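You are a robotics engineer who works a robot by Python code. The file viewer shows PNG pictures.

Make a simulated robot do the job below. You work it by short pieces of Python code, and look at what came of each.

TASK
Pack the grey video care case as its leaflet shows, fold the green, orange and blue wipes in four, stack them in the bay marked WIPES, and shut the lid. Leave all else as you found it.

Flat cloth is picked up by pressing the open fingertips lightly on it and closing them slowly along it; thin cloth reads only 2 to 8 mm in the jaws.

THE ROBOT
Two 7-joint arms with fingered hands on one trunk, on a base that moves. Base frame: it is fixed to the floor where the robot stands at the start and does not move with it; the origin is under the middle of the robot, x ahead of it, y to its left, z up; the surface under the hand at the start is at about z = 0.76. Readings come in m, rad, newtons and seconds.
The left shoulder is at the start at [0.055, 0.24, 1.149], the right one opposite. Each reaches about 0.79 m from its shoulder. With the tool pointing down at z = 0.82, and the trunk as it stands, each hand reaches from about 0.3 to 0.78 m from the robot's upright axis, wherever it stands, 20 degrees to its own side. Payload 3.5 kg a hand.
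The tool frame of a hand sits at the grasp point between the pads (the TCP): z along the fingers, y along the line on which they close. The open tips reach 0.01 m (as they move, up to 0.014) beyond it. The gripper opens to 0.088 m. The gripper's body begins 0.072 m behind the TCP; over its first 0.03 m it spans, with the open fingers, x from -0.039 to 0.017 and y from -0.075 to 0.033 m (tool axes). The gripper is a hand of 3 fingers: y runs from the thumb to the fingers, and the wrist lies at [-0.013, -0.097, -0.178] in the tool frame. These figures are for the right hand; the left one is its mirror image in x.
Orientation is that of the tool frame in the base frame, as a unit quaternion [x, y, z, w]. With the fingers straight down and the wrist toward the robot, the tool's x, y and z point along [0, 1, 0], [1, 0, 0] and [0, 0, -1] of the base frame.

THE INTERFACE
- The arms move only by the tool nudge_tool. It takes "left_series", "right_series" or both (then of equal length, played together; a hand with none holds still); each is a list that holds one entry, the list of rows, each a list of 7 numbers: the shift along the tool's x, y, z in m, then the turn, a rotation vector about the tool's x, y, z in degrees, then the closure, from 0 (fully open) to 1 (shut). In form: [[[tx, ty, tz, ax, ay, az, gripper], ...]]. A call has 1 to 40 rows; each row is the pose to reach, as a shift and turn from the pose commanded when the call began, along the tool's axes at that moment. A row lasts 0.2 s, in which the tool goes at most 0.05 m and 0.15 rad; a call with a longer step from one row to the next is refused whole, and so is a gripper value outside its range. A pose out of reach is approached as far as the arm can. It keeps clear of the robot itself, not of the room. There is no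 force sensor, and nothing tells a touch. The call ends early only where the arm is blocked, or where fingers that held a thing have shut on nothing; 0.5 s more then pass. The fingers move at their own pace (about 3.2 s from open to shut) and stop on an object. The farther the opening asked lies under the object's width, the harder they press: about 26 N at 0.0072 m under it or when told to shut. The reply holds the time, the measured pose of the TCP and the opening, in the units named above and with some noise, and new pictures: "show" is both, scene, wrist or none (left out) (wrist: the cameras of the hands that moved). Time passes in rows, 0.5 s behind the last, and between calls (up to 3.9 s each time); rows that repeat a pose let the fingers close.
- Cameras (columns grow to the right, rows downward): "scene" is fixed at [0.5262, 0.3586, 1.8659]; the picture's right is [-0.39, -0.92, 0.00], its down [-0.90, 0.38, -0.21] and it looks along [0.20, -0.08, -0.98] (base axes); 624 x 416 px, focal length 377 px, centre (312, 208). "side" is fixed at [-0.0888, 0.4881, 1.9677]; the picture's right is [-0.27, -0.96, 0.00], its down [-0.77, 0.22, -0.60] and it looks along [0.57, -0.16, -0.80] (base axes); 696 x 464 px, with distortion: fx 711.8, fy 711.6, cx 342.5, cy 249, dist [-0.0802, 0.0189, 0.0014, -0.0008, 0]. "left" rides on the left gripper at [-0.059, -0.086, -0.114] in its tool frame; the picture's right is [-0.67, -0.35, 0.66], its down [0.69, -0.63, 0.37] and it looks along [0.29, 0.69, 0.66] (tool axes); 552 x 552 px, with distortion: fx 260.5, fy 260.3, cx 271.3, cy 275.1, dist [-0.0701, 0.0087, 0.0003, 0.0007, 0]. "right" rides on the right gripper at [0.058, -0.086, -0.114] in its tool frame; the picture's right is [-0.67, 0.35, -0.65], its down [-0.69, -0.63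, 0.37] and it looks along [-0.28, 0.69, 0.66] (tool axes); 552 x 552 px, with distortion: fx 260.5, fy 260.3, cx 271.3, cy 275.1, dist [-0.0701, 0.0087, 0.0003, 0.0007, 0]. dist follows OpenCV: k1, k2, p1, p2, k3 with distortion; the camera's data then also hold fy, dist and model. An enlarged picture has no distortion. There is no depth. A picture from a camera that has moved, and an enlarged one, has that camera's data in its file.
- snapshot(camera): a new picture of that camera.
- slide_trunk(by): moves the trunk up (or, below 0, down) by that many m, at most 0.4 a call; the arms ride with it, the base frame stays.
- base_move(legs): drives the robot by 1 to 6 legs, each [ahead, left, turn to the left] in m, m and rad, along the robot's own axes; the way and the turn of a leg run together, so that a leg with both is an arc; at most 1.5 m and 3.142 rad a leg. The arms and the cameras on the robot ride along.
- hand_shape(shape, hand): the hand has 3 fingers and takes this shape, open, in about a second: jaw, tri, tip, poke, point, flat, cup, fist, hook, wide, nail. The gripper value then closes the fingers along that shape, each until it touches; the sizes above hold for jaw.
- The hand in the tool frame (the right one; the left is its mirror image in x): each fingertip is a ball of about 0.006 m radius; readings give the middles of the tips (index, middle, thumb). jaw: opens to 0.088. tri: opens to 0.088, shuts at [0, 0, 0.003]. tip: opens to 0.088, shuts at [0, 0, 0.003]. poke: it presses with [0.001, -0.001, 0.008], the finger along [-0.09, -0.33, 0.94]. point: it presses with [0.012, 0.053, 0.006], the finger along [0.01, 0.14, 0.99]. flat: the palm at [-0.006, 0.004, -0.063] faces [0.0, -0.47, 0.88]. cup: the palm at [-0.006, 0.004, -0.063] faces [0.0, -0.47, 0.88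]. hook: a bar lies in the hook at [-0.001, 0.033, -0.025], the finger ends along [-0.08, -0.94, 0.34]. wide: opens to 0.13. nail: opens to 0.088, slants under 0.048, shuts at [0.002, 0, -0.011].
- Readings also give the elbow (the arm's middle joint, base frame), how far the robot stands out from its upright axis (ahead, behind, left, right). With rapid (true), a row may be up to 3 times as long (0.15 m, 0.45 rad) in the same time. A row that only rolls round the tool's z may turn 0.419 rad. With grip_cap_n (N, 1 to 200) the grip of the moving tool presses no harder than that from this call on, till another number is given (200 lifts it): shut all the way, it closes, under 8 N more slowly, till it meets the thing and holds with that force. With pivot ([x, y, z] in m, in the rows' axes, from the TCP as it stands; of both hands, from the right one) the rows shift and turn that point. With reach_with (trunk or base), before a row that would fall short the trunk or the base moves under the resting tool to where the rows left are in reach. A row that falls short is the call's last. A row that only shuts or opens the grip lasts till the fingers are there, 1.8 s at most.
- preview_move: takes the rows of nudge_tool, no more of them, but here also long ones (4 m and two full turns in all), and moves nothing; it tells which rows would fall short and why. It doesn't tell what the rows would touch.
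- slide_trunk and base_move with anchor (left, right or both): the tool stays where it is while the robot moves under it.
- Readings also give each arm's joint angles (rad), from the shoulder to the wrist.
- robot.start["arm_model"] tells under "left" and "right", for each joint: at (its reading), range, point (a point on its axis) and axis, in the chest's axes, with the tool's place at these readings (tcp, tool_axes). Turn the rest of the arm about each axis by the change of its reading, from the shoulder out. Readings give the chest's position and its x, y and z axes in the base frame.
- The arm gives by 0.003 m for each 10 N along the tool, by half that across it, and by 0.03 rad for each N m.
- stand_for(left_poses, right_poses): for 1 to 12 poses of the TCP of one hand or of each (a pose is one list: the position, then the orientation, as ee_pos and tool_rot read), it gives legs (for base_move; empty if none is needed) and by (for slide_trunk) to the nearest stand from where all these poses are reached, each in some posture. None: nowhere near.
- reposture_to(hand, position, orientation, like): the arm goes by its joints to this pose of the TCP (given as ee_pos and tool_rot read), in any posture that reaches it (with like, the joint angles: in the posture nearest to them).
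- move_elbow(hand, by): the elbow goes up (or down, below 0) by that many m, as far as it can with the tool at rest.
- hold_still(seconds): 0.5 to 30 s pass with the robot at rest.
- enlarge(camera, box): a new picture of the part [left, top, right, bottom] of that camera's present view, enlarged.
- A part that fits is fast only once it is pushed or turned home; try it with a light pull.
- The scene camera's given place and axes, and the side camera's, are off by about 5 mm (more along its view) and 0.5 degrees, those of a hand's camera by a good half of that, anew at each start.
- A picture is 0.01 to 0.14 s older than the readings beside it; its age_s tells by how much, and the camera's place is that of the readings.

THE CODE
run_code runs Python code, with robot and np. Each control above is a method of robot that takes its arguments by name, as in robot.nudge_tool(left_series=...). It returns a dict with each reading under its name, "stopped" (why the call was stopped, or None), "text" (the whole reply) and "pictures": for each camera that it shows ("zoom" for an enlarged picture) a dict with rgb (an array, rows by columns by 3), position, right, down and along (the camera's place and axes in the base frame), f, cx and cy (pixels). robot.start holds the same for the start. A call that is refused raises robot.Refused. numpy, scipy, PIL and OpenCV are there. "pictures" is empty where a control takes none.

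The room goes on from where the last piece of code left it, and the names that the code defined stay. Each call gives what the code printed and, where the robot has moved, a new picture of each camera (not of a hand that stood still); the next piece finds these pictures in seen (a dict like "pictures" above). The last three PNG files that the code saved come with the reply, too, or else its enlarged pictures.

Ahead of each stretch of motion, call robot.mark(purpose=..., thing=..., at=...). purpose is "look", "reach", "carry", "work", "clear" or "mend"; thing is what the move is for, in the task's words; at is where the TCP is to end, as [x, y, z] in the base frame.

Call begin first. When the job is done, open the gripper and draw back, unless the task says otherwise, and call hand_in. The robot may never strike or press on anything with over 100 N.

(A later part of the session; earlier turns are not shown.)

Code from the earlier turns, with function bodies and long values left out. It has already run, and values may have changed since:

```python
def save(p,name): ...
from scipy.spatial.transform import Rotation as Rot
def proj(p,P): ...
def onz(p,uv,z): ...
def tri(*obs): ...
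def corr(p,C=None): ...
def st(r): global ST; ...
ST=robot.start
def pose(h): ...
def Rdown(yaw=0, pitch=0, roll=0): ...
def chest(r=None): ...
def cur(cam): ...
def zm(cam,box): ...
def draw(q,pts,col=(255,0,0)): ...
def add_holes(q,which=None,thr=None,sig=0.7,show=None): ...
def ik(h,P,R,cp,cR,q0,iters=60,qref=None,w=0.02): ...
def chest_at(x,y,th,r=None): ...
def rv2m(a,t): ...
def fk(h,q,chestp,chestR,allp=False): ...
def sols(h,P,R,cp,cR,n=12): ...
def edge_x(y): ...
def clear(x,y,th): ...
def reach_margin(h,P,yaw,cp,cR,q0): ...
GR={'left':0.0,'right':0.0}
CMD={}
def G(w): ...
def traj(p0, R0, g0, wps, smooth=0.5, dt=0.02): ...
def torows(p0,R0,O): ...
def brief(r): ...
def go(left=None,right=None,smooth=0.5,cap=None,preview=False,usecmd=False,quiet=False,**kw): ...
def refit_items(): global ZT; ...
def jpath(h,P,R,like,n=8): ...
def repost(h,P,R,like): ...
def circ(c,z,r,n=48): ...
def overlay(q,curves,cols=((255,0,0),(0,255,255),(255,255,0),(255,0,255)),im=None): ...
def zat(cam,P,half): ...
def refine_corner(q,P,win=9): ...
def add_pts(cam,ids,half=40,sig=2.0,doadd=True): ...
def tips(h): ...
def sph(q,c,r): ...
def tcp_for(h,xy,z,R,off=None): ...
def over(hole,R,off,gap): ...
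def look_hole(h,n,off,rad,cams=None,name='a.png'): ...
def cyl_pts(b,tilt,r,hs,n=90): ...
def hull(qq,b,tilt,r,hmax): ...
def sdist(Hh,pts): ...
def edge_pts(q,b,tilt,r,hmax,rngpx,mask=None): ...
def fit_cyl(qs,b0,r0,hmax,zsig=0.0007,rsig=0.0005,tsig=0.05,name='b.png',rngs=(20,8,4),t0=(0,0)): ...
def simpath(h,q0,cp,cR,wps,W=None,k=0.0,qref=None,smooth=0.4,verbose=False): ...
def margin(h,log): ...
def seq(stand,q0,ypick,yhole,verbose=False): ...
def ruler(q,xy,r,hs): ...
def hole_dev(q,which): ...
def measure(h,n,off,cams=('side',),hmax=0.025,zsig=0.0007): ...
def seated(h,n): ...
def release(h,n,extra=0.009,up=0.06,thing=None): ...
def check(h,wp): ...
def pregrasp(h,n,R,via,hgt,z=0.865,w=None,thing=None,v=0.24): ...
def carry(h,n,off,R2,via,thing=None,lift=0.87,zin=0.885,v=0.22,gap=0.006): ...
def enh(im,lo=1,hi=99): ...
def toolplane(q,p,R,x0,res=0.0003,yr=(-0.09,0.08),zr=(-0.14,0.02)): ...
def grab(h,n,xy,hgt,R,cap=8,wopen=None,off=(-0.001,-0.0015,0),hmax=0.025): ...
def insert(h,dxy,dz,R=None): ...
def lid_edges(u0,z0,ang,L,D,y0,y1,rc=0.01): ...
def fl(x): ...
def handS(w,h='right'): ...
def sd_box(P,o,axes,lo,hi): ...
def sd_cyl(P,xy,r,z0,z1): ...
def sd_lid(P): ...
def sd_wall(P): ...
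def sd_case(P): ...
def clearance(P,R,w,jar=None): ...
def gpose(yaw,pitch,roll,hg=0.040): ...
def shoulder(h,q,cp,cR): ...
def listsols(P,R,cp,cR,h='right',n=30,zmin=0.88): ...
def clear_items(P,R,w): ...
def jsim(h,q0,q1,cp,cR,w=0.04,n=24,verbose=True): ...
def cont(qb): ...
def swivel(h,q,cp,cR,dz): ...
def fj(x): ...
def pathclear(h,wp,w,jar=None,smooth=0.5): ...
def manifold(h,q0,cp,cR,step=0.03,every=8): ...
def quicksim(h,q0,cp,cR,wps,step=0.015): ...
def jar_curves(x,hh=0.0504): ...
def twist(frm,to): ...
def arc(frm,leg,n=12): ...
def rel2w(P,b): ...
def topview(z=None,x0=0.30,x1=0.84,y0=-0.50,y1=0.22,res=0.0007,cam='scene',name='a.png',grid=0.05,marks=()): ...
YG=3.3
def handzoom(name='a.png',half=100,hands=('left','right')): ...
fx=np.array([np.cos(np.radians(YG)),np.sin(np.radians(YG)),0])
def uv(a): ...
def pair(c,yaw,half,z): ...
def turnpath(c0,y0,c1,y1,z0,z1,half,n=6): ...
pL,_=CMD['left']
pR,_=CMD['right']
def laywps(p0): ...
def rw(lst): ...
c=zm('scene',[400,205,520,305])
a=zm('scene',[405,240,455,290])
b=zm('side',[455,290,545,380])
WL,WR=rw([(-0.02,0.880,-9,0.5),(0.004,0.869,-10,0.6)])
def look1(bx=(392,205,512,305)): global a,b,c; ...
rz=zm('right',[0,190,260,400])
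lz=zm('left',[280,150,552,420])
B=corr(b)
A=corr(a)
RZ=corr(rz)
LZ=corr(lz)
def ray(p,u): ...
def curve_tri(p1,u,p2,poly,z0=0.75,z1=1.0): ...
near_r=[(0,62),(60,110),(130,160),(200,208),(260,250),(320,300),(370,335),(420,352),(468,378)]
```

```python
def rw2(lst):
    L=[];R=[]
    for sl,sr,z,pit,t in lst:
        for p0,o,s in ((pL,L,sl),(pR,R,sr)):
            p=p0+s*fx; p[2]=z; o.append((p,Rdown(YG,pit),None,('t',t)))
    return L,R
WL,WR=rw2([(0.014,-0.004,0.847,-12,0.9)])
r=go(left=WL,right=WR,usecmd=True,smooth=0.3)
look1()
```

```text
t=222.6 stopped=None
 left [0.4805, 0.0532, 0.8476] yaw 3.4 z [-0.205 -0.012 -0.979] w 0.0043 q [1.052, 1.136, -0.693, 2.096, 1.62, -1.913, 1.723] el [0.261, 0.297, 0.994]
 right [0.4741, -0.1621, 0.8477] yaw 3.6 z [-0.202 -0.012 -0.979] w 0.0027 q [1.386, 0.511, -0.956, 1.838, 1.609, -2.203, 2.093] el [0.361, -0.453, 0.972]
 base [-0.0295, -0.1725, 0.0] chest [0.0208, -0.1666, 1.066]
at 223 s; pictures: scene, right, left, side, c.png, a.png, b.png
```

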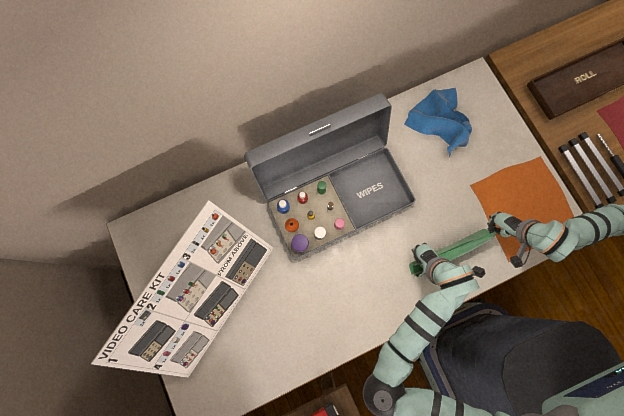

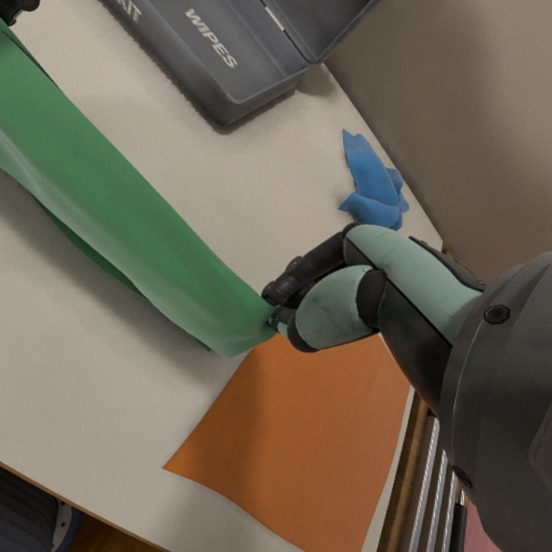

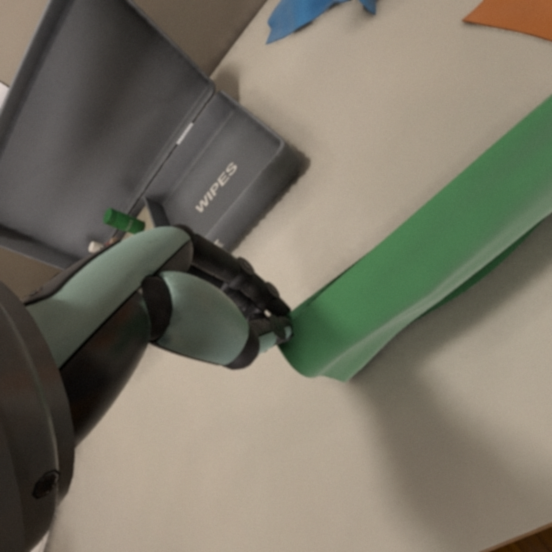

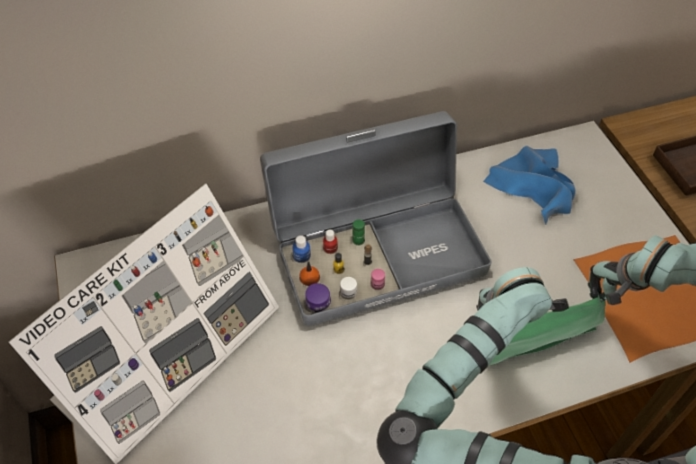

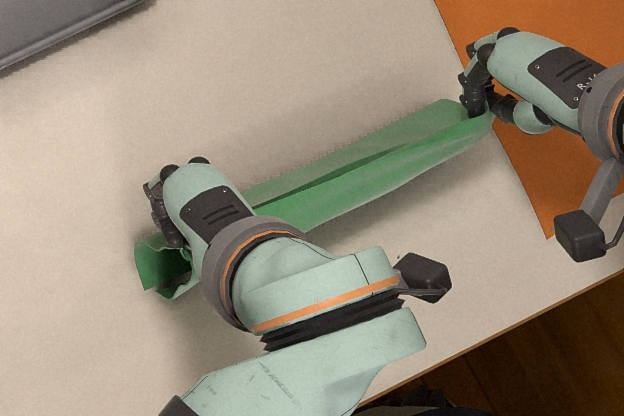

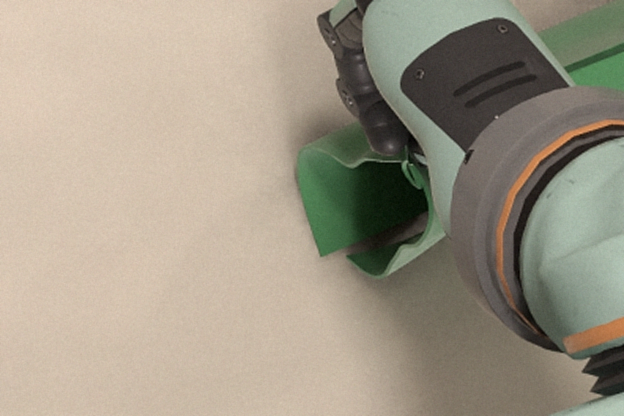

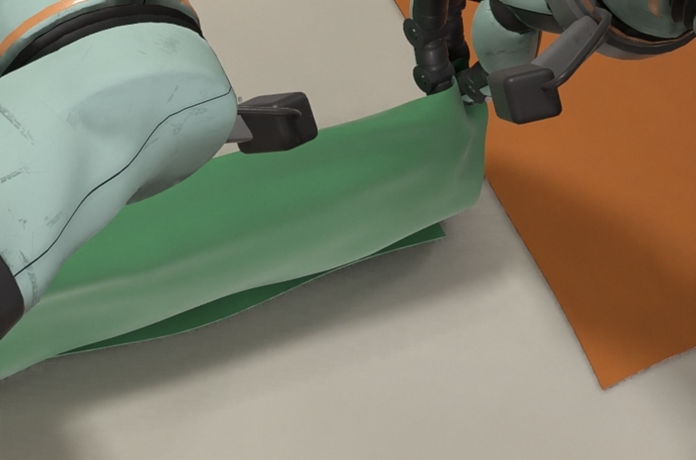

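```python
WL,WR=rw2([(0.05,0.040,0.846,-14,1.0)])
r=go(left=WL,right=WR,usecmd=True,smooth=0.3)
look1((385,195,505,295))
```

```text
t=224.5 stopped=None
 left [0.5166, 0.0553, 0.8467] yaw 3.3 z [-0.237 -0.014 -0.971] w 0.0043 q [1.11, 1.066, -0.705, 1.916, 1.634, -1.904, 1.611] el [0.279, 0.281, 0.991]
 right [0.5184, -0.1593, 0.8465] yaw 3.3 z [-0.24  -0.014 -0.971] w 0.0027 q [1.408, 0.459, -0.906, 1.616, 1.56, -2.115, 1.888] el [0.364, -0.436, 0.974]
 base [-0.0295, -0.1725, 0.0] chest [0.0211, -0.1667, 1.066]
at 227 s; pictures: scene, right, left, side, c.png, a.png, b.png
```

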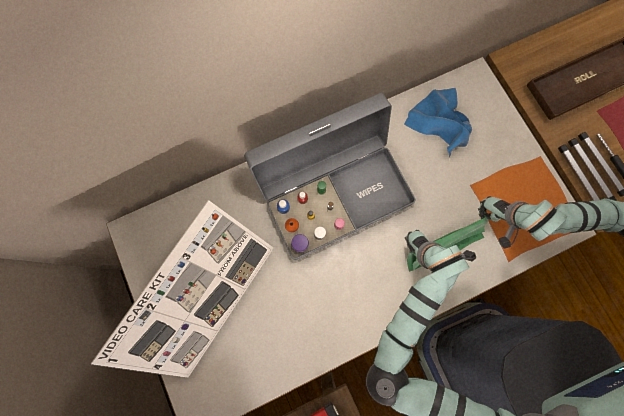

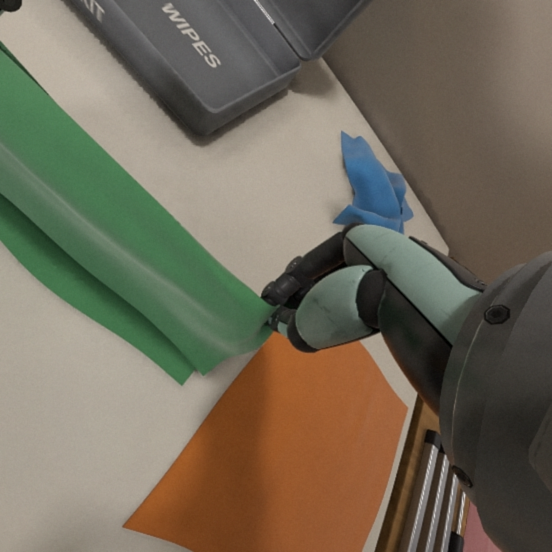

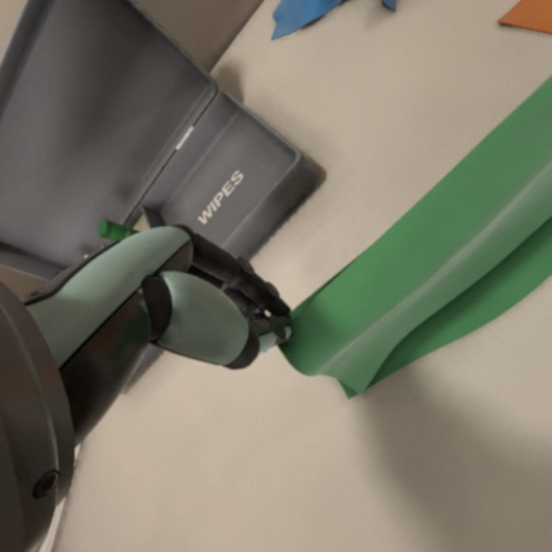

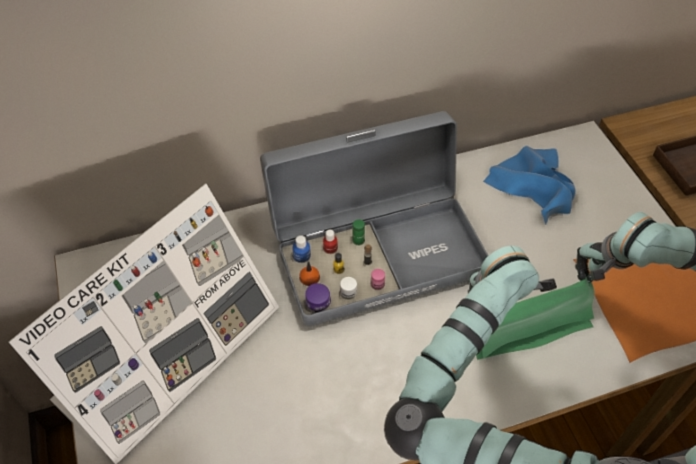

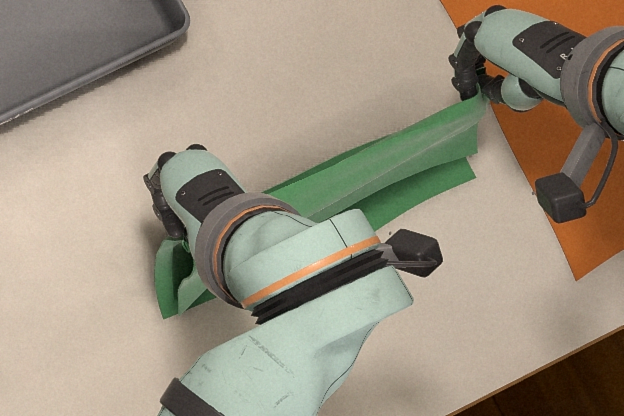

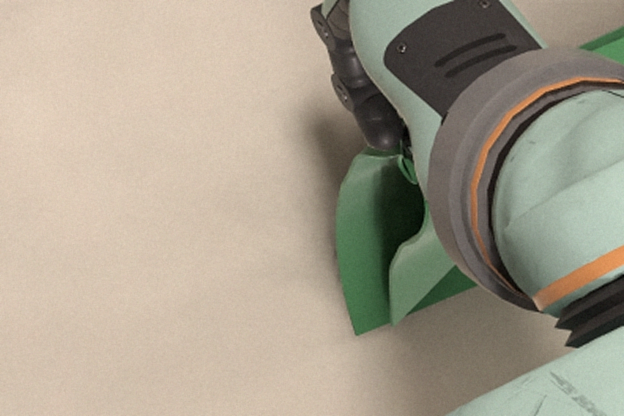

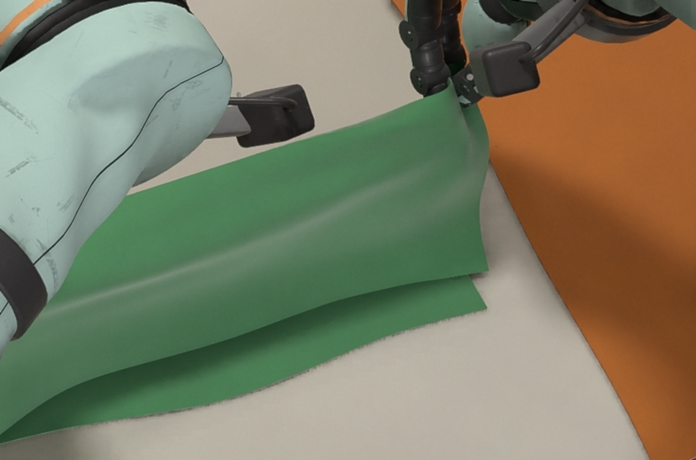

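```python
rz=zm('right',[0,170,260,420]); save(rz,'a.png'); RZ=corr(rz); B=corr(b)
def edge_poly(img,xs,y0,y1):
    pass
print('far',[np.round(onz(B,u,0.764),3).tolist() for u in ((487,308),(400,333),(300,372),(200,404),(100,420),(10,441))])
```

```text
far [[0.469, -0.173, 0.764], [0.468, -0.131, 0.764], [0.462, -0.082, 0.764], [0.46, -0.035, 0.764], [0.464, 0.009, 0.764], [0.465, 0.049, 0.764]]
at 227 s; pictures: a.png
```

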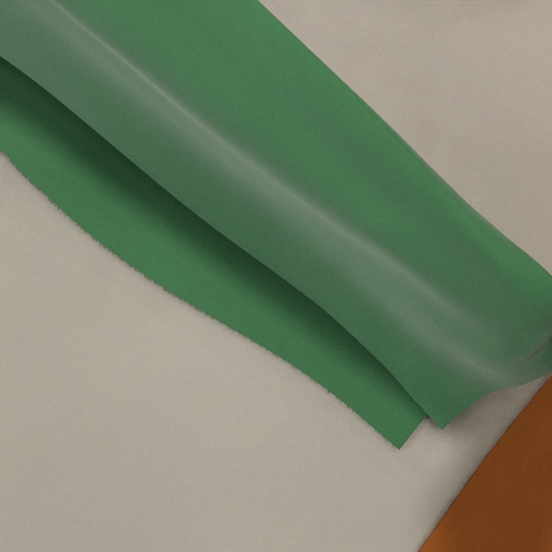

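```python
near_r=[(0,56),(70,108),(130,158),(200,218),(260,264),(320,306),(380,363),(420,410),(442,430)]
for u in ((487,271),(400,286),(300,311),(200,346),(100,372),(50,396)):
    print(u,curve_tri(B,u,RZ,near_r,0.76,0.86))
```

```text
(487, 271) (np.float64(0.2), array([ 0.4837, -0.1796,  0.7675]))
(400, 286) (np.float64(0.0), array([ 0.4869, -0.1399,  0.768 ]))
(300, 311) (np.float64(0.1), array([ 0.4847, -0.0905,  0.7735]))
(200, 346) (np.float64(0.2), array([ 0.4826, -0.0442,  0.7695]))
(100, 372) (np.float64(0.2), array([0.479 , 0.0046, 0.777 ]))
(50, 396) (np.float64(18.0), array([0.4822, 0.0227, 0.76  ]))
at 227 s; pictures: none, as the robot has not moved
```

```python
WL,WR=rw2([(0.044,0.028,0.854,-14,0.5),(0.036,0.016,0.850,-14,0.4),(0.040,0.022,0.834,-15,0.7)])
r=go(left=WL,right=WR,usecmd=True,smooth=0.3)
look1((385,195,505,295))
```

```text
t=228.8 stopped=None
 left [0.5067, 0.055, 0.8338] yaw 3.3 z [-0.258 -0.019 -0.966] w 0.0043 q [1.08, 1.07, -0.716, 1.936, 1.621, -1.887, 1.616] el [0.274, 0.283, 0.987]
 right [0.5002, -0.1602, 0.8344] yaw 3.4 z [-0.257 -0.012 -0.966] w 0.0027 q [1.368, 0.464, -0.918, 1.676, 1.566, -2.136, 1.937] el [0.359, -0.441, 0.9641]
 base [-0.0295, -0.1725, 0.0] chest [0.0207, -0.1668, 1.067]
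at 229 s; pictures: scene, right, left, side, c.png, a.png, b.png
```

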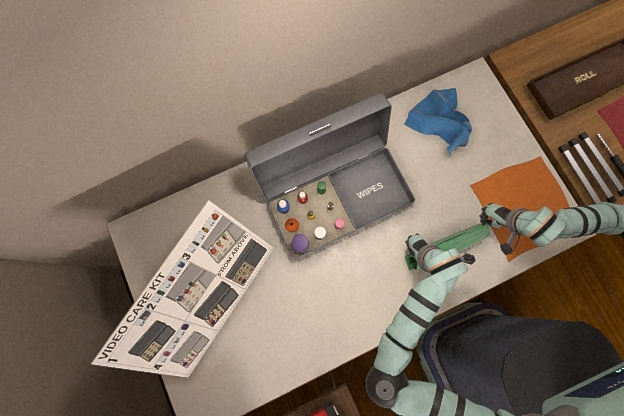

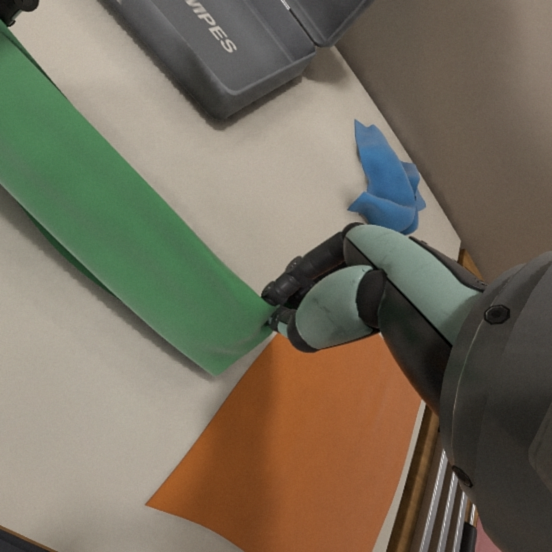

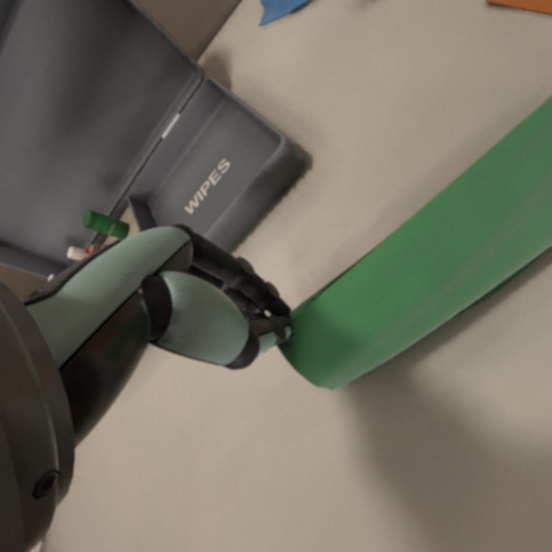

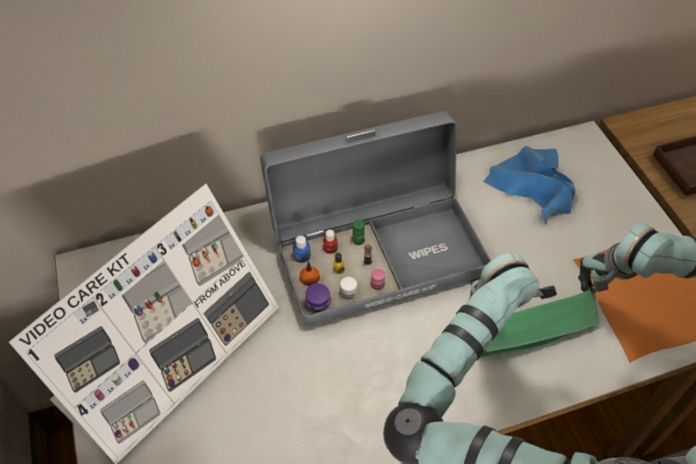

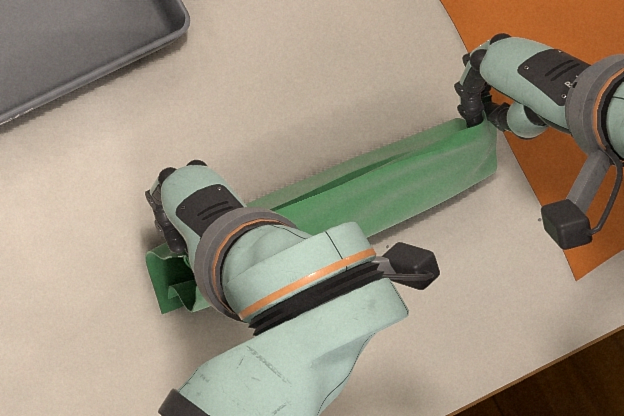

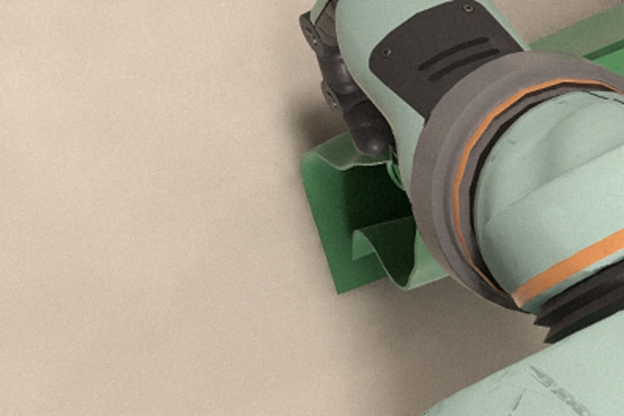

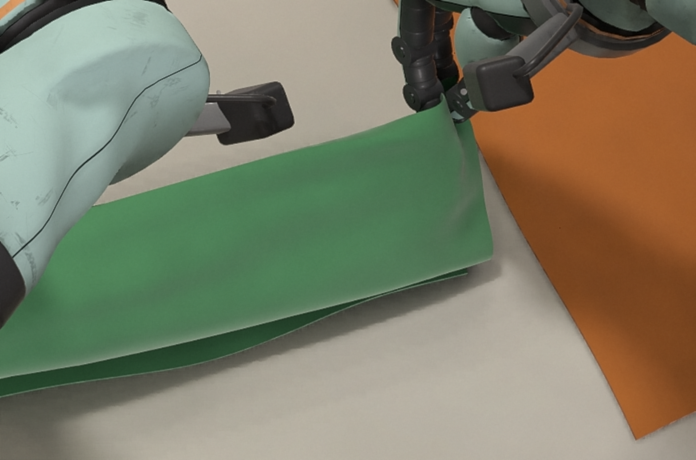

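```python
WL,WR=rw2([(0.066,0.060,0.834,-16,0.8),(0.086,0.083,0.810,-18,0.7),(0.104,0.102,0.785,-18,0.8)])
check('right',WR)
r=go(left=WL,right=WR,usecmd=True,smooth=0.3)
look1((380,180,500,280))
```

```text
sim [ 1.4   0.3  -0.88  1.13  1.35 -1.82  1.47] err 0.0 (0.7, 2) elbow zmin 0.959
t=231.9 stopped=None
 left [0.5703, 0.0589, 0.7852] yaw 3.3 z [-0.307 -0.02  -0.952] w 0.0043 q [1.115, 0.888, -0.742, 1.555, 1.503, -1.768, 1.347] el [0.3, 0.242, 0.96]
 right [0.5805, -0.1557, 0.7856] yaw 3.5 z [-0.307 -0.018 -0.952] w 0.0027 q [1.4, 0.311, -0.88, 1.162, 1.358, -1.829, 1.487] el [0.36, -0.394, 0.96]
 base [-0.0295, -0.1725, 0.0] chest [0.0212, -0.1667, 1.067]
at 232 s; pictures: scene, right, left, side, c.png, a.png, b.png
```

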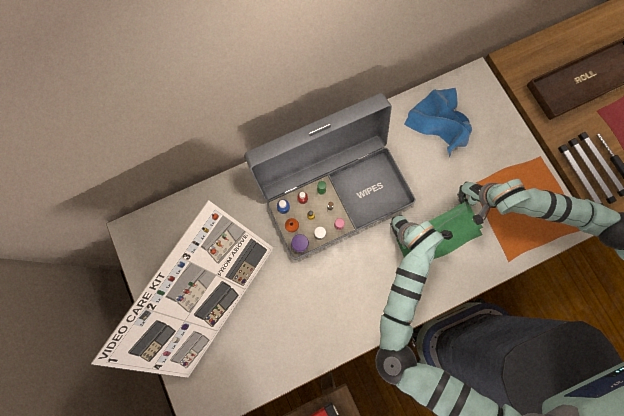

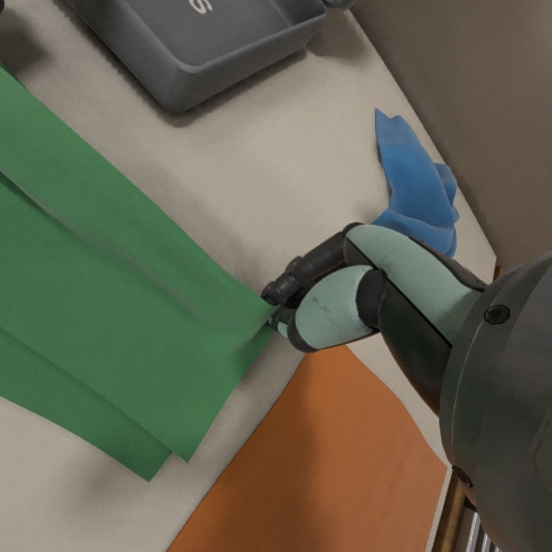

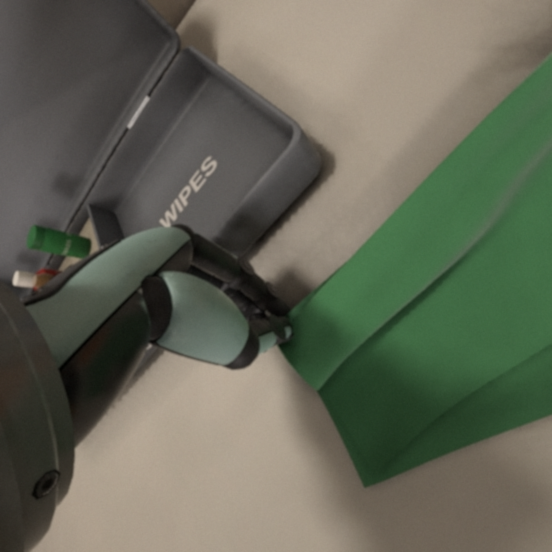

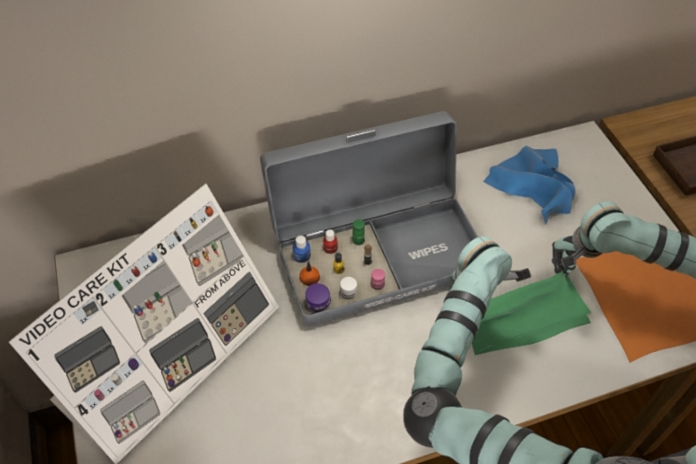

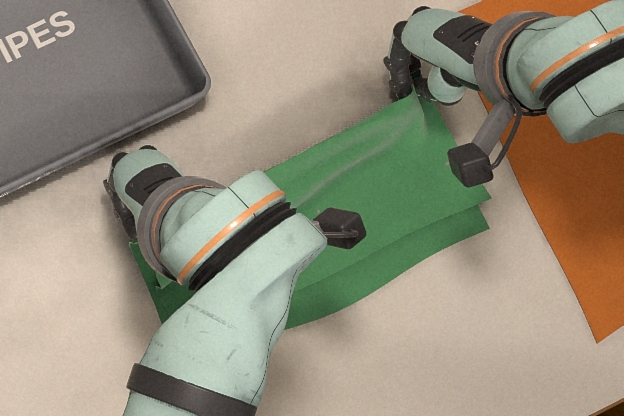

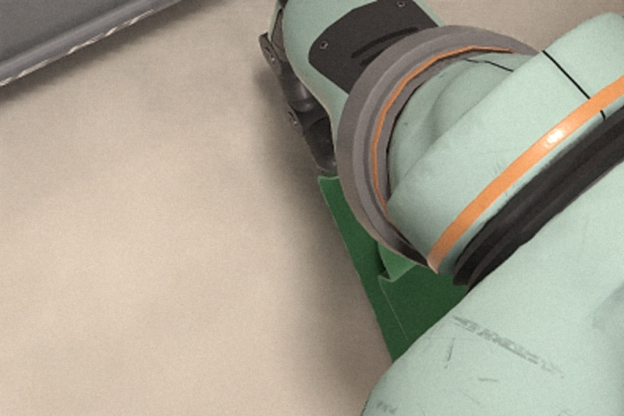

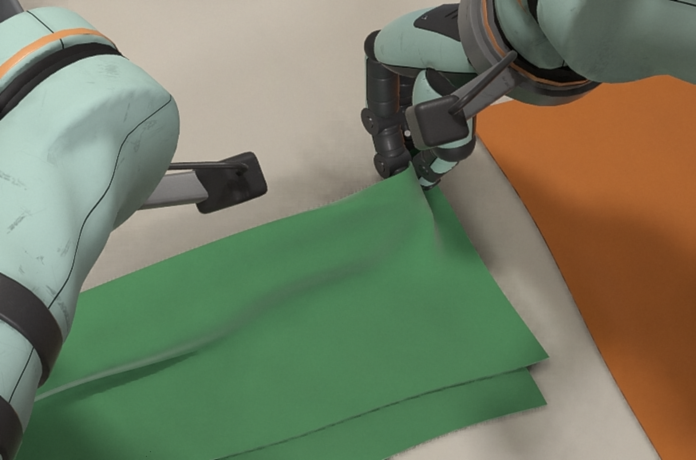

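```python
print(ST['stands out'], ST['trunk travel left (down, up)'], ST['robot x, y, heading'])
for yaw in (-90,90):
    print(yaw, np.round(Rdown(yaw,0,10).as_matrix()[:,2],3), np.round(Rdown(yaw,10,0).as_matrix()[:,2],3))
def Rt(yaw,fwd=0,side=0):
    # fingers tilted toward +x by fwd deg, toward +y by side deg
    return Rot.from_rotvec([np.radians(side),-np.radians(fwd),0])*Rdown(yaw)
print(np.round(Rt(-90,10).as_matrix()[:,2],3),np.round(Rt(-90,0,10).as_matrix()[:,2],3))
def seqs(xf=0.765,xn=0.675,yL=-85,yR=85,fw=8):
    out={}
    for h,xp,xb,yw in (('left',0.58,xf,yL),('right',0.49,xn,yR)):
        out[h]=[(np.array([xp,0.05,0.86]),Rt(yw),None,('t',2)),(np.array([xp,0.05,0.768]),Rt(yw),None,('t',1)),
          (np.array([xp,0.05,1.04]),Rt(yw,fw/2),None,('t',2)),(np.array([xb,0.14,1.04]),Rt(yw,fw),None,('t',2)),
          (np.array([xb,0.14,1.0]),Rt(yw,fw),None,('t',1)),(np.array([xb,0.02,0.885]),Rt(yw,fw),None,('t',2)),(np.array([xb,0.125,0.785]),Rt(yw,fw),None,('t',2))]
    return out
qL=np.array(ST['left_joint angles']); qR=np.array(ST['right_joint angles'])
for stand in ((0.09,0.0,0),(0.09,0.04,0),(0.09,0.06,-0.12),(0.1,0.03,-0.06)):
    cp_,cR_=chest_at(*stand)
    S_=seqs()
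    print(stand,'clear',round(clear(*stand),3))
    for h,q0 in (('left',qL),('right',qR)):
        q,worst,log=simpath(h,q0,cp_,cR_,S_[h])
        print('  ',h,round(worst,4),np.round(q,2),margin(h,log),'min j4',round(min(l[0][3] for l in log),2),'elbow z',round(min(l[1][2] for l in log),3),'elbow y',np.round([min(l[1][1] for l in log),max(l[1][1] for l in log)],2))
```

```text
[0.66, 0.24, 0.49, 0.31] [-0.15, 0.305] [-0.0295, -0.1725, 0.0]
-90 [ 0.174  0.    -0.985] [ 0.    -0.174 -0.985]
90 [-0.174  0.    -0.985] [ 0.     0.174 -0.985]
[ 0.174  0.    -0.985] [-0.     0.174 -0.985]
(0.09, 0.0, 0) clear 0.009
   left 0.0 [ 1.27  0.5  -0.52  0.87  1.83 -1.53 -0.77] (0.6, 5) min j4 0.83 elbow z 0.887 elbow y [0.25 0.42]
   right 0.0 [ 1.31  0.14 -0.7   1.07  1.44 -1.36 -0.28] (0.42, 4) min j4 0.99 elbow z 0.864 elbow y [-0.31 -0.16]
(0.09, 0.04, 0) clear 0.007
   left 0.0 [ 1.31  0.43 -0.55  0.84  1.79 -1.49 -0.73] (0.67, 5) min j4 0.76 elbow z 0.886 elbow y [0.26 0.46]
   right 0.0 [ 1.24  0.23 -0.67  1.2   1.47 -1.42 -0.26] (0.34, 4) min j4 1.14 elbow z 0.863 elbow y [-0.3  -0.16]
(0.09, 0.06, -0.12) clear -0.001
   left 0.0 [ 1.16  0.58 -0.49  1.08  1.76 -1.49 -0.59] (0.57, 4) min j4 1.01 elbow z 0.886 elbow y [0.29 0.44]
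   right 0.0 [ 1.32  0.11 -0.7   1.04  1.52 -1.39 -0.39] (0.43, 4) min j4 0.97 elbow z 0.863 elbow y [-0.29 -0.14]
(0.1, 0.03, -0.06) clear -0.006
   left 0.0 [ 1.18  0.56 -0.5   1.06  1.79 -1.52 -0.63] (0.56, 4) min j4 1.03 elbow z 0.884 elbow y [0.28 0.43]
   right 0.0 [ 1.28  0.14 -0.71  1.13  1.46 -1.39 -0.29] (0.38, 4) min j4 1.06 elbow z 0.861 elbow y [-0.3  -0.16]
at 232 s; pictures: none, as the robot has not moved
```

```python
sc=corr(cur('scene')); sd=corr(cur('side'))
LF=[]
for u,v in (((208,202),(206,184)),((272,248),(277,310)),((188,377),(113,462)),((91,363),(10,344))):
    P,e=tri((sc,u),(sd,v)); LF.append(P); print(np.round(P,3),e)
LF=np.array(LF)
def dleaf(P):
    g=np.linspace(0,1,25); U,V=np.meshgrid(g,g); U=U.ravel()[:,None]; V=V.ravel()[:,None]
    Q=(1-U)*(1-V)*LF[0]+U*(1-V)*LF[1]+U*V*LF[2]+(1-U)*V*LF[3]
    return np.min(np.linalg.norm(Q-P,axis=1))
for stand in ((0.075,0.0,0),(0.075,-0.04,0),(0.075,-0.07,0)):
    cp_,cR_=chest_at(*stand)
    S_=seqs()
    print(stand,'clear',round(clear(*stand),3))
    for h,q0 in (('left',qL),('right',qR)):
        q,worst,log=simpath(h,q0,cp_,cR_,S_[h])
        E=np.array([l[1] for l in log])
        print('  ',h,round(worst,4),np.round(q,2),margin(h,log),'min j4',round(min(l[0][3] for l in log),2),'elbow lo',np.round(E[np.argmin(E[:,2])],3),'elbow ymax',np.round(E[np.argmax(E[:,1])],3),'leaf',round(min(dleaf(e) for e in E),3))
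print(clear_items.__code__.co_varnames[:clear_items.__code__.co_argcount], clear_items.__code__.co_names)
```

```text
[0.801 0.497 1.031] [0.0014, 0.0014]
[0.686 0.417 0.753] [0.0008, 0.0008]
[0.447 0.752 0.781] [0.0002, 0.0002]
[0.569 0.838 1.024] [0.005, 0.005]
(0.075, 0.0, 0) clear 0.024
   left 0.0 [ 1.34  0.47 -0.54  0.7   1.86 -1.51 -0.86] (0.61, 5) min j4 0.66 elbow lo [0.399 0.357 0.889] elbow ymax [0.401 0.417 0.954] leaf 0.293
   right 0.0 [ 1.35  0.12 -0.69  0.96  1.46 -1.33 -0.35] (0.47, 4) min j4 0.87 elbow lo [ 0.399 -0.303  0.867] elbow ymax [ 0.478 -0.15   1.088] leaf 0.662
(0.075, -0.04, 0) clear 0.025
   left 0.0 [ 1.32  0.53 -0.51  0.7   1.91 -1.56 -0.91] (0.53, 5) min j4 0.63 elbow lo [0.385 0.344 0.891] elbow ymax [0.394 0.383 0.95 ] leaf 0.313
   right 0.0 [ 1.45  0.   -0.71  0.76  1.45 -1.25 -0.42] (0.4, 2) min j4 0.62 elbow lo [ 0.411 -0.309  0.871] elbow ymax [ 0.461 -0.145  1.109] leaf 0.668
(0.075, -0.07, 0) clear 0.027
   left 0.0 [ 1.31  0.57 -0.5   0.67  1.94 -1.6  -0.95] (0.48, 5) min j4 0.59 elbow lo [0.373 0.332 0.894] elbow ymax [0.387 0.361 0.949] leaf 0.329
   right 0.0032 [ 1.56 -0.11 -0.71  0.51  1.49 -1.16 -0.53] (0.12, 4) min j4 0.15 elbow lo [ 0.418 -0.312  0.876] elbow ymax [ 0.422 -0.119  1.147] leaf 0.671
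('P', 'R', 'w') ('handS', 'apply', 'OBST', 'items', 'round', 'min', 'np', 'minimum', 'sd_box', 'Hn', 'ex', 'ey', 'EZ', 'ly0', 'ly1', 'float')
at 232 s; pictures: none, as the robot has not moved
```

```python
PLc,RLc=CMD['left']; PRc,RRc=CMD['right']
g=G(0.036)
WL=[(None,None,g,('t',1.4)),(PLc+[0.006,0,0.03],RLc,g,('t',0.7)),(PLc+[-0.02,-0.02,0.085],Rdown(-10,-5),g,('t',0.9))]
WR=[(None,None,g,('t',1.4)),(PRc+[0.006,0,0.03],RRc,g,('t',0.7)),(PRc+[-0.04,-0.0,0.085],Rdown(18,-5),g,('t',0.9))]
robot.mark(purpose='clear',thing='green wipe',at=[float(v) for v in WL[-1][0]])
r=go(left=WL,right=WR,usecmd=True,smooth=0.3)
topview(0.765,0.40,0.68,-0.24,0.12,0.0005,'scene','a.png')
```

```text
t=237.4 stopped=None
 left [0.55, 0.0385, 0.8701] yaw -10.1 z [-0.088  0.018 -0.996] w 0.0343 q [1.103, 1.012, -0.621, 1.88, 1.503, -1.754, 1.276] el [0.285, 0.271, 0.9821]
 right [0.5407, -0.1561, 0.8703] yaw 18.2 z [-0.077 -0.028 -0.997] w 0.0331 q [1.377, 0.487, -0.836, 1.67, 1.379, -1.923, 1.51] el [0.361, -0.4479, 0.97]
 base [-0.0295, -0.1725, 0.0] chest [0.0213, -0.1668, 1.066]
at 237 s; pictures: scene, right, left, side, a.png
```

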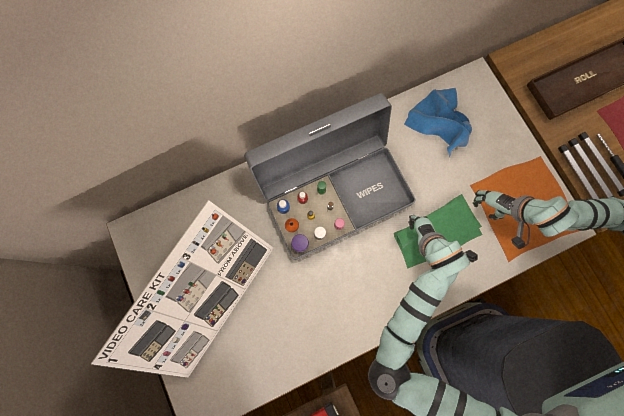

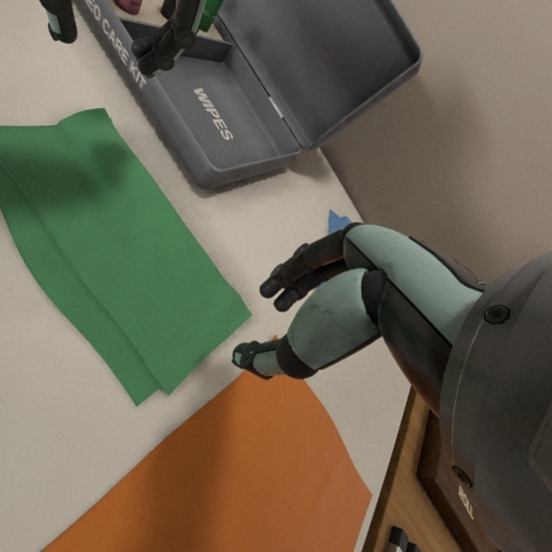

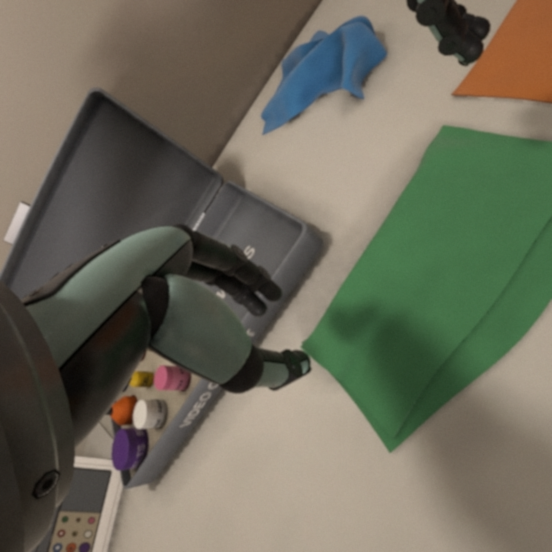

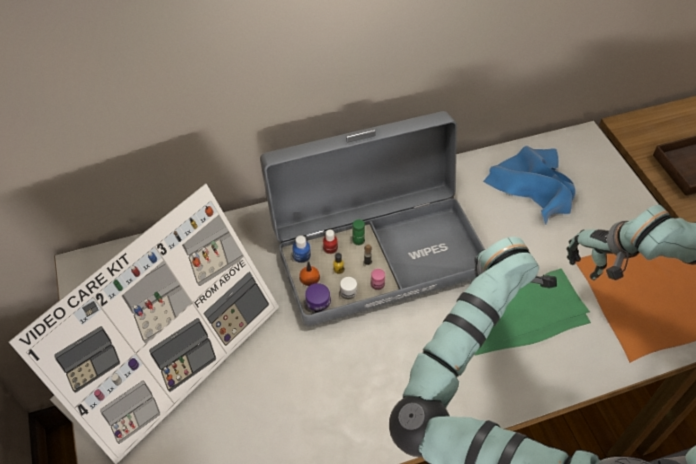

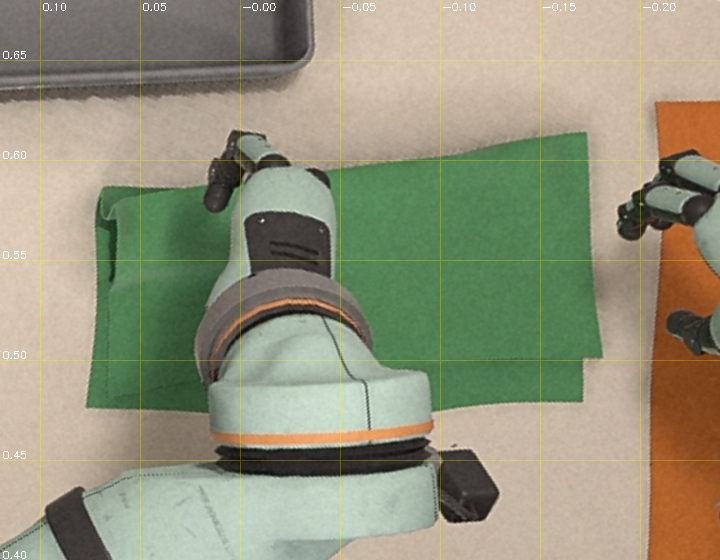

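```python
robot.mark(purpose='reach',thing='green wipe',at=[0.597,-0.139,0.77])
r=robot.base_move(legs=[[0.10,0.1675,0]],anchor='both'); st(r); brief(r); print(r['stopped'])
topview(0.765,0.40,0.68,-0.24,0.12,0.0005,'scene','a.png')
```

```text
t=241.9 stopped=None
 left [0.5491, 0.0378, 0.8706] yaw -10.1 z [-0.088  0.018 -0.996] w 0.0343 q [1.37, 0.716, -0.965, 2.119, 1.574, -2.126, 2.042] el [0.448, 0.343, 0.991]
 right [0.5394, -0.1574, 0.8703] yaw 18.1 z [-0.079 -0.024 -0.997] w 0.0331 q [1.009, 1.04, -0.611, 2.304, 1.567, -1.915, 1.545] el [0.367, -0.451, 0.97]
 base [0.0682, -0.0055, 0.004] chest [0.1196, -0.0014, 1.0667]
None
at 242 s; pictures: scene, side, a.png
```

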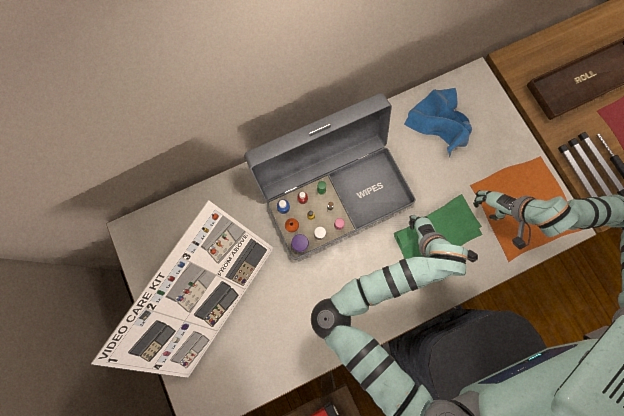

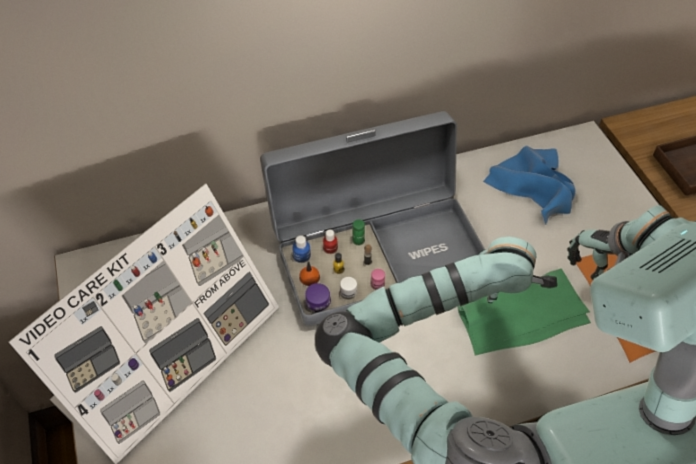

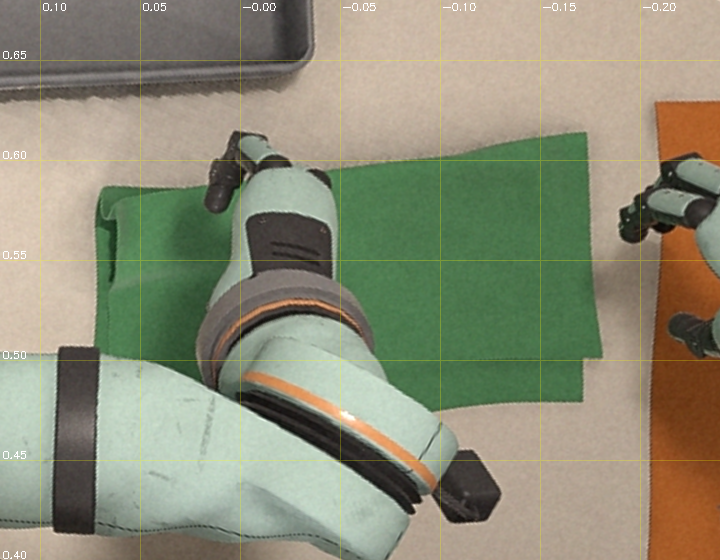

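```python
def hw(h,P,R,w):
    S=handS(w,h); return R.apply(S[:,:3])+P, S[:,3]
def handgap(PL,RL,PR,RR,w=0.036):
    A_,ra=hw('left',PL,RL,w); B_,rb=hw('right',PR,RR,w)
    return float(np.min(np.linalg.norm(A_[:,None]-B_[None],axis=2)-ra[:,None]-rb[None]))
def pathgap(WL,WR,w=0.036,smooth=0.5):
    pl,rl=pose('left'); pr,rr=pose('right')
    a_=traj(pl,rl,GR['left'],WL,smooth); b_=traj(pr,rr,GR['right'],WR,smooth)
    n=min(len(a_),len(b_))
    return round(min(handgap(a_[i][:3],Rot.from_rotvec(a_[i][3:6])*rl if False else Rot.from_rotvec(a_[i][3:6]),b_[i][:3],Rot.from_rotvec(b_[i][3:6]),w) for i in range(n)),4)
t_=traj(*pose('left'),0.5,[(np.array([0.597,-0.139,0.80]),Rt(-90),None,('t',2))],0.5); print(type(t_),np.shape(t_)); print(np.round(t_[0],3),np.round(t_[-1],3))
print(np.round(Rt(-90).as_rotvec(),3), np.round((pose('left')[1].inv()*Rt(-90)).as_rotvec(),3),np.round((Rt(-90)*pose('left')[1].inv()).as_rotvec(),3))
print(handgap(np.array([0.597,-0.139,0.77]),Rt(-90),np.array([0.515,-0.139,0.77]),Rt(90)))
print(ST['left_fingertips'],ST['right_fingertips'])
print(np.round(tips('left')-pose('left')[0],4))
```

```text
Traceback (most recent call last):
  File "code142", line 11, in <module>
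    t_=traj(*pose('left'),0.5,[(np.array([0.597,-0.139,0.80]),Rt(-90),None,('t',2))],0.5); print(type(t_),np.shape(t_)); print(np.round(t_[0],3),np.round(t_[-1],3))
                                                                                                          ~~~~~~~~^^^^
ValueError: setting an array element with a sequence. The requested array has an inhomogeneous shape after 1 dimensions. The detected shape was (2,) + inhomogeneous part.
at 242 s; pictures: none, as the robot has not moved
```

```python
print(type(t_[0]),np.shape(t_[0]),type(t_[1]), t_[1] if np.size(t_[1])<10 else np.shape(t_[1]))
o=np.array(t_[0]); print(np.round(o[0],3),np.round(o[-1],3))
print(np.round(Rt(-90).as_rotvec(),3), np.round((pose('left')[1].inv()*Rt(-90)).as_rotvec(),3),np.round((Rt(-90)*pose('left')[1].inv()).as_rotvec(),3))
print(handgap(np.array([0.597,-0.139,0.77]),Rt(-90),np.array([0.515,-0.139,0.77]),Rt(90)))
print(ST['left_fingertips'],ST['right_fingertips'])
```

```text
<class 'numpy.ndarray'> (13, 7) <class 'list'> [0, 2]
[ 0.55   0.035  0.869 -0.001  0.001  0.026  0.5  ] [ 0.597 -0.139  0.8   -0.076  0.061  1.393  0.5  ]
[3.142 0.    0.   ] [-0.076  0.061  1.393] [-0.076 -0.061 -1.393]
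0.022629831437977067
[[-0.0052, 0.024, 0.004], [0.0087, 0.0235, 0.0033], [0.0002, -0.0236, 0.0014]] [[0.0051, 0.0228, 0.0039], [-0.0089, 0.0244, 0.0039], [-0.0003, -0.0242, 0.0034]]
at 242 s; pictures: none, as the robot has not moved
```

```python
def pathgap(WL,WR,w=0.036,smooth=0.5):
    pl,rl=pose('left'); pr,rr=pose('right')
    a_=traj(pl,rl,GR['left'],WL,smooth)[0]; b_=traj(pr,rr,GR['right'],WR,smooth)[0]
    n=min(len(a_),len(b_))
    return round(min(handgap(a_[i][:3],rl*Rot.from_rotvec(a_[i][3:6]),b_[i][:3],rr*Rot.from_rotvec(b_[i][3:6]),w) for i in range(n)),4)
def Rt(yaw,fwd=0,side=0,pitch=0):
    return Rot.from_rotvec([np.radians(side),-np.radians(fwd),0])*Rdown(yaw,pitch)
g=G(0.036)
GL=np.array([0.597,-0.139,0.7705]); GRr=np.array([0.515,-0.139,0.7705])
RL0=Rt(-90,pitch=2); RR0=Rt(90,pitch=2)
WL=[(np.array([0.595,-0.05,0.85]),Rt(-60),g,('t',1.5)),(GL+[0,0,0.022],RL0,g,('t',1.5))]
WR=[(np.array([0.51,-0.16,0.85]),Rt(65),g,('t',1.5)),(GRr+[0,0,0.022],RR0,g,('t',1.5))]
print('gap',pathgap(WL,WR))
def bayseq(h):
    xb=0.775 if h=='left' else 0.693; yw=-90 if h=='left' else 90; P=GL if h=='left' else GRr
    return [(P,Rt(yw),None,('t',1)),(P+[0,0.10,0.12],Rt(yw),None,('t',2)),(P+[0,0.13,0.245],Rt(yw),None,('t',2)),(np.array([xb,0.005,1.015]),Rt(yw+2.5,6),None,('t',2)),
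     (np.array([xb,0.005,0.97]),Rt(yw+2.5,6),None,('t',1)),(np.array([xb,0.11,0.87]),Rt(yw+2.5,6),None,('t',2)),(np.array([xb,0.06,0.787]),Rt(yw+2.5,6),None,('t',2))]
cp,cR=chest()
for h,W in (('left',WL),('right',WR)):
    q,worst,log=simpath(h,np.array(ST[h+'_joint angles']),cp,cR,W+bayseq(h))
    E=np.array([l[1] for l in log])
    print(h,round(worst,4),np.round(q,2),margin(h,log),'min j4',round(min(l[0][3] for l in log),2),'elbow lo',np.round(E[np.argmin(E[:,2])],3),'xmax',np.round(E[np.argmax(E[:,0])],3))
r=go(left=WL,right=WR,preview=True)
```

```text
gap 0.0232
left 1.1675 [-1.13 -0.38 -2.55  0.05 -2.84  2.84 -2.98] (0.02, 4) min j4 0.05 elbow lo [0.44  0.191 0.925] xmax [0.481 0.241 1.08 ]
right 0.0 [ 1.39  0.2  -0.66  0.83  1.71 -1.46 -0.6 ] (0.21, 4) min j4 0.74 elbow lo [ 0.328 -0.427  0.88 ] xmax [ 0.482 -0.248  1.063]
18 rows: every row is in reach
left fingertips at the last pose, as now bent (base frame): [[0.592, -0.162, 0.789], [0.606, -0.162, 0.79], [0.597, -0.114, 0.789]]
right fingertips at the last pose, as now bent (base frame): [[0.51, -0.114, 0.789], [0.524, -0.113, 0.789], [0.515, -0.161, 0.789]]
at 242 s; pictures: scene, side
```

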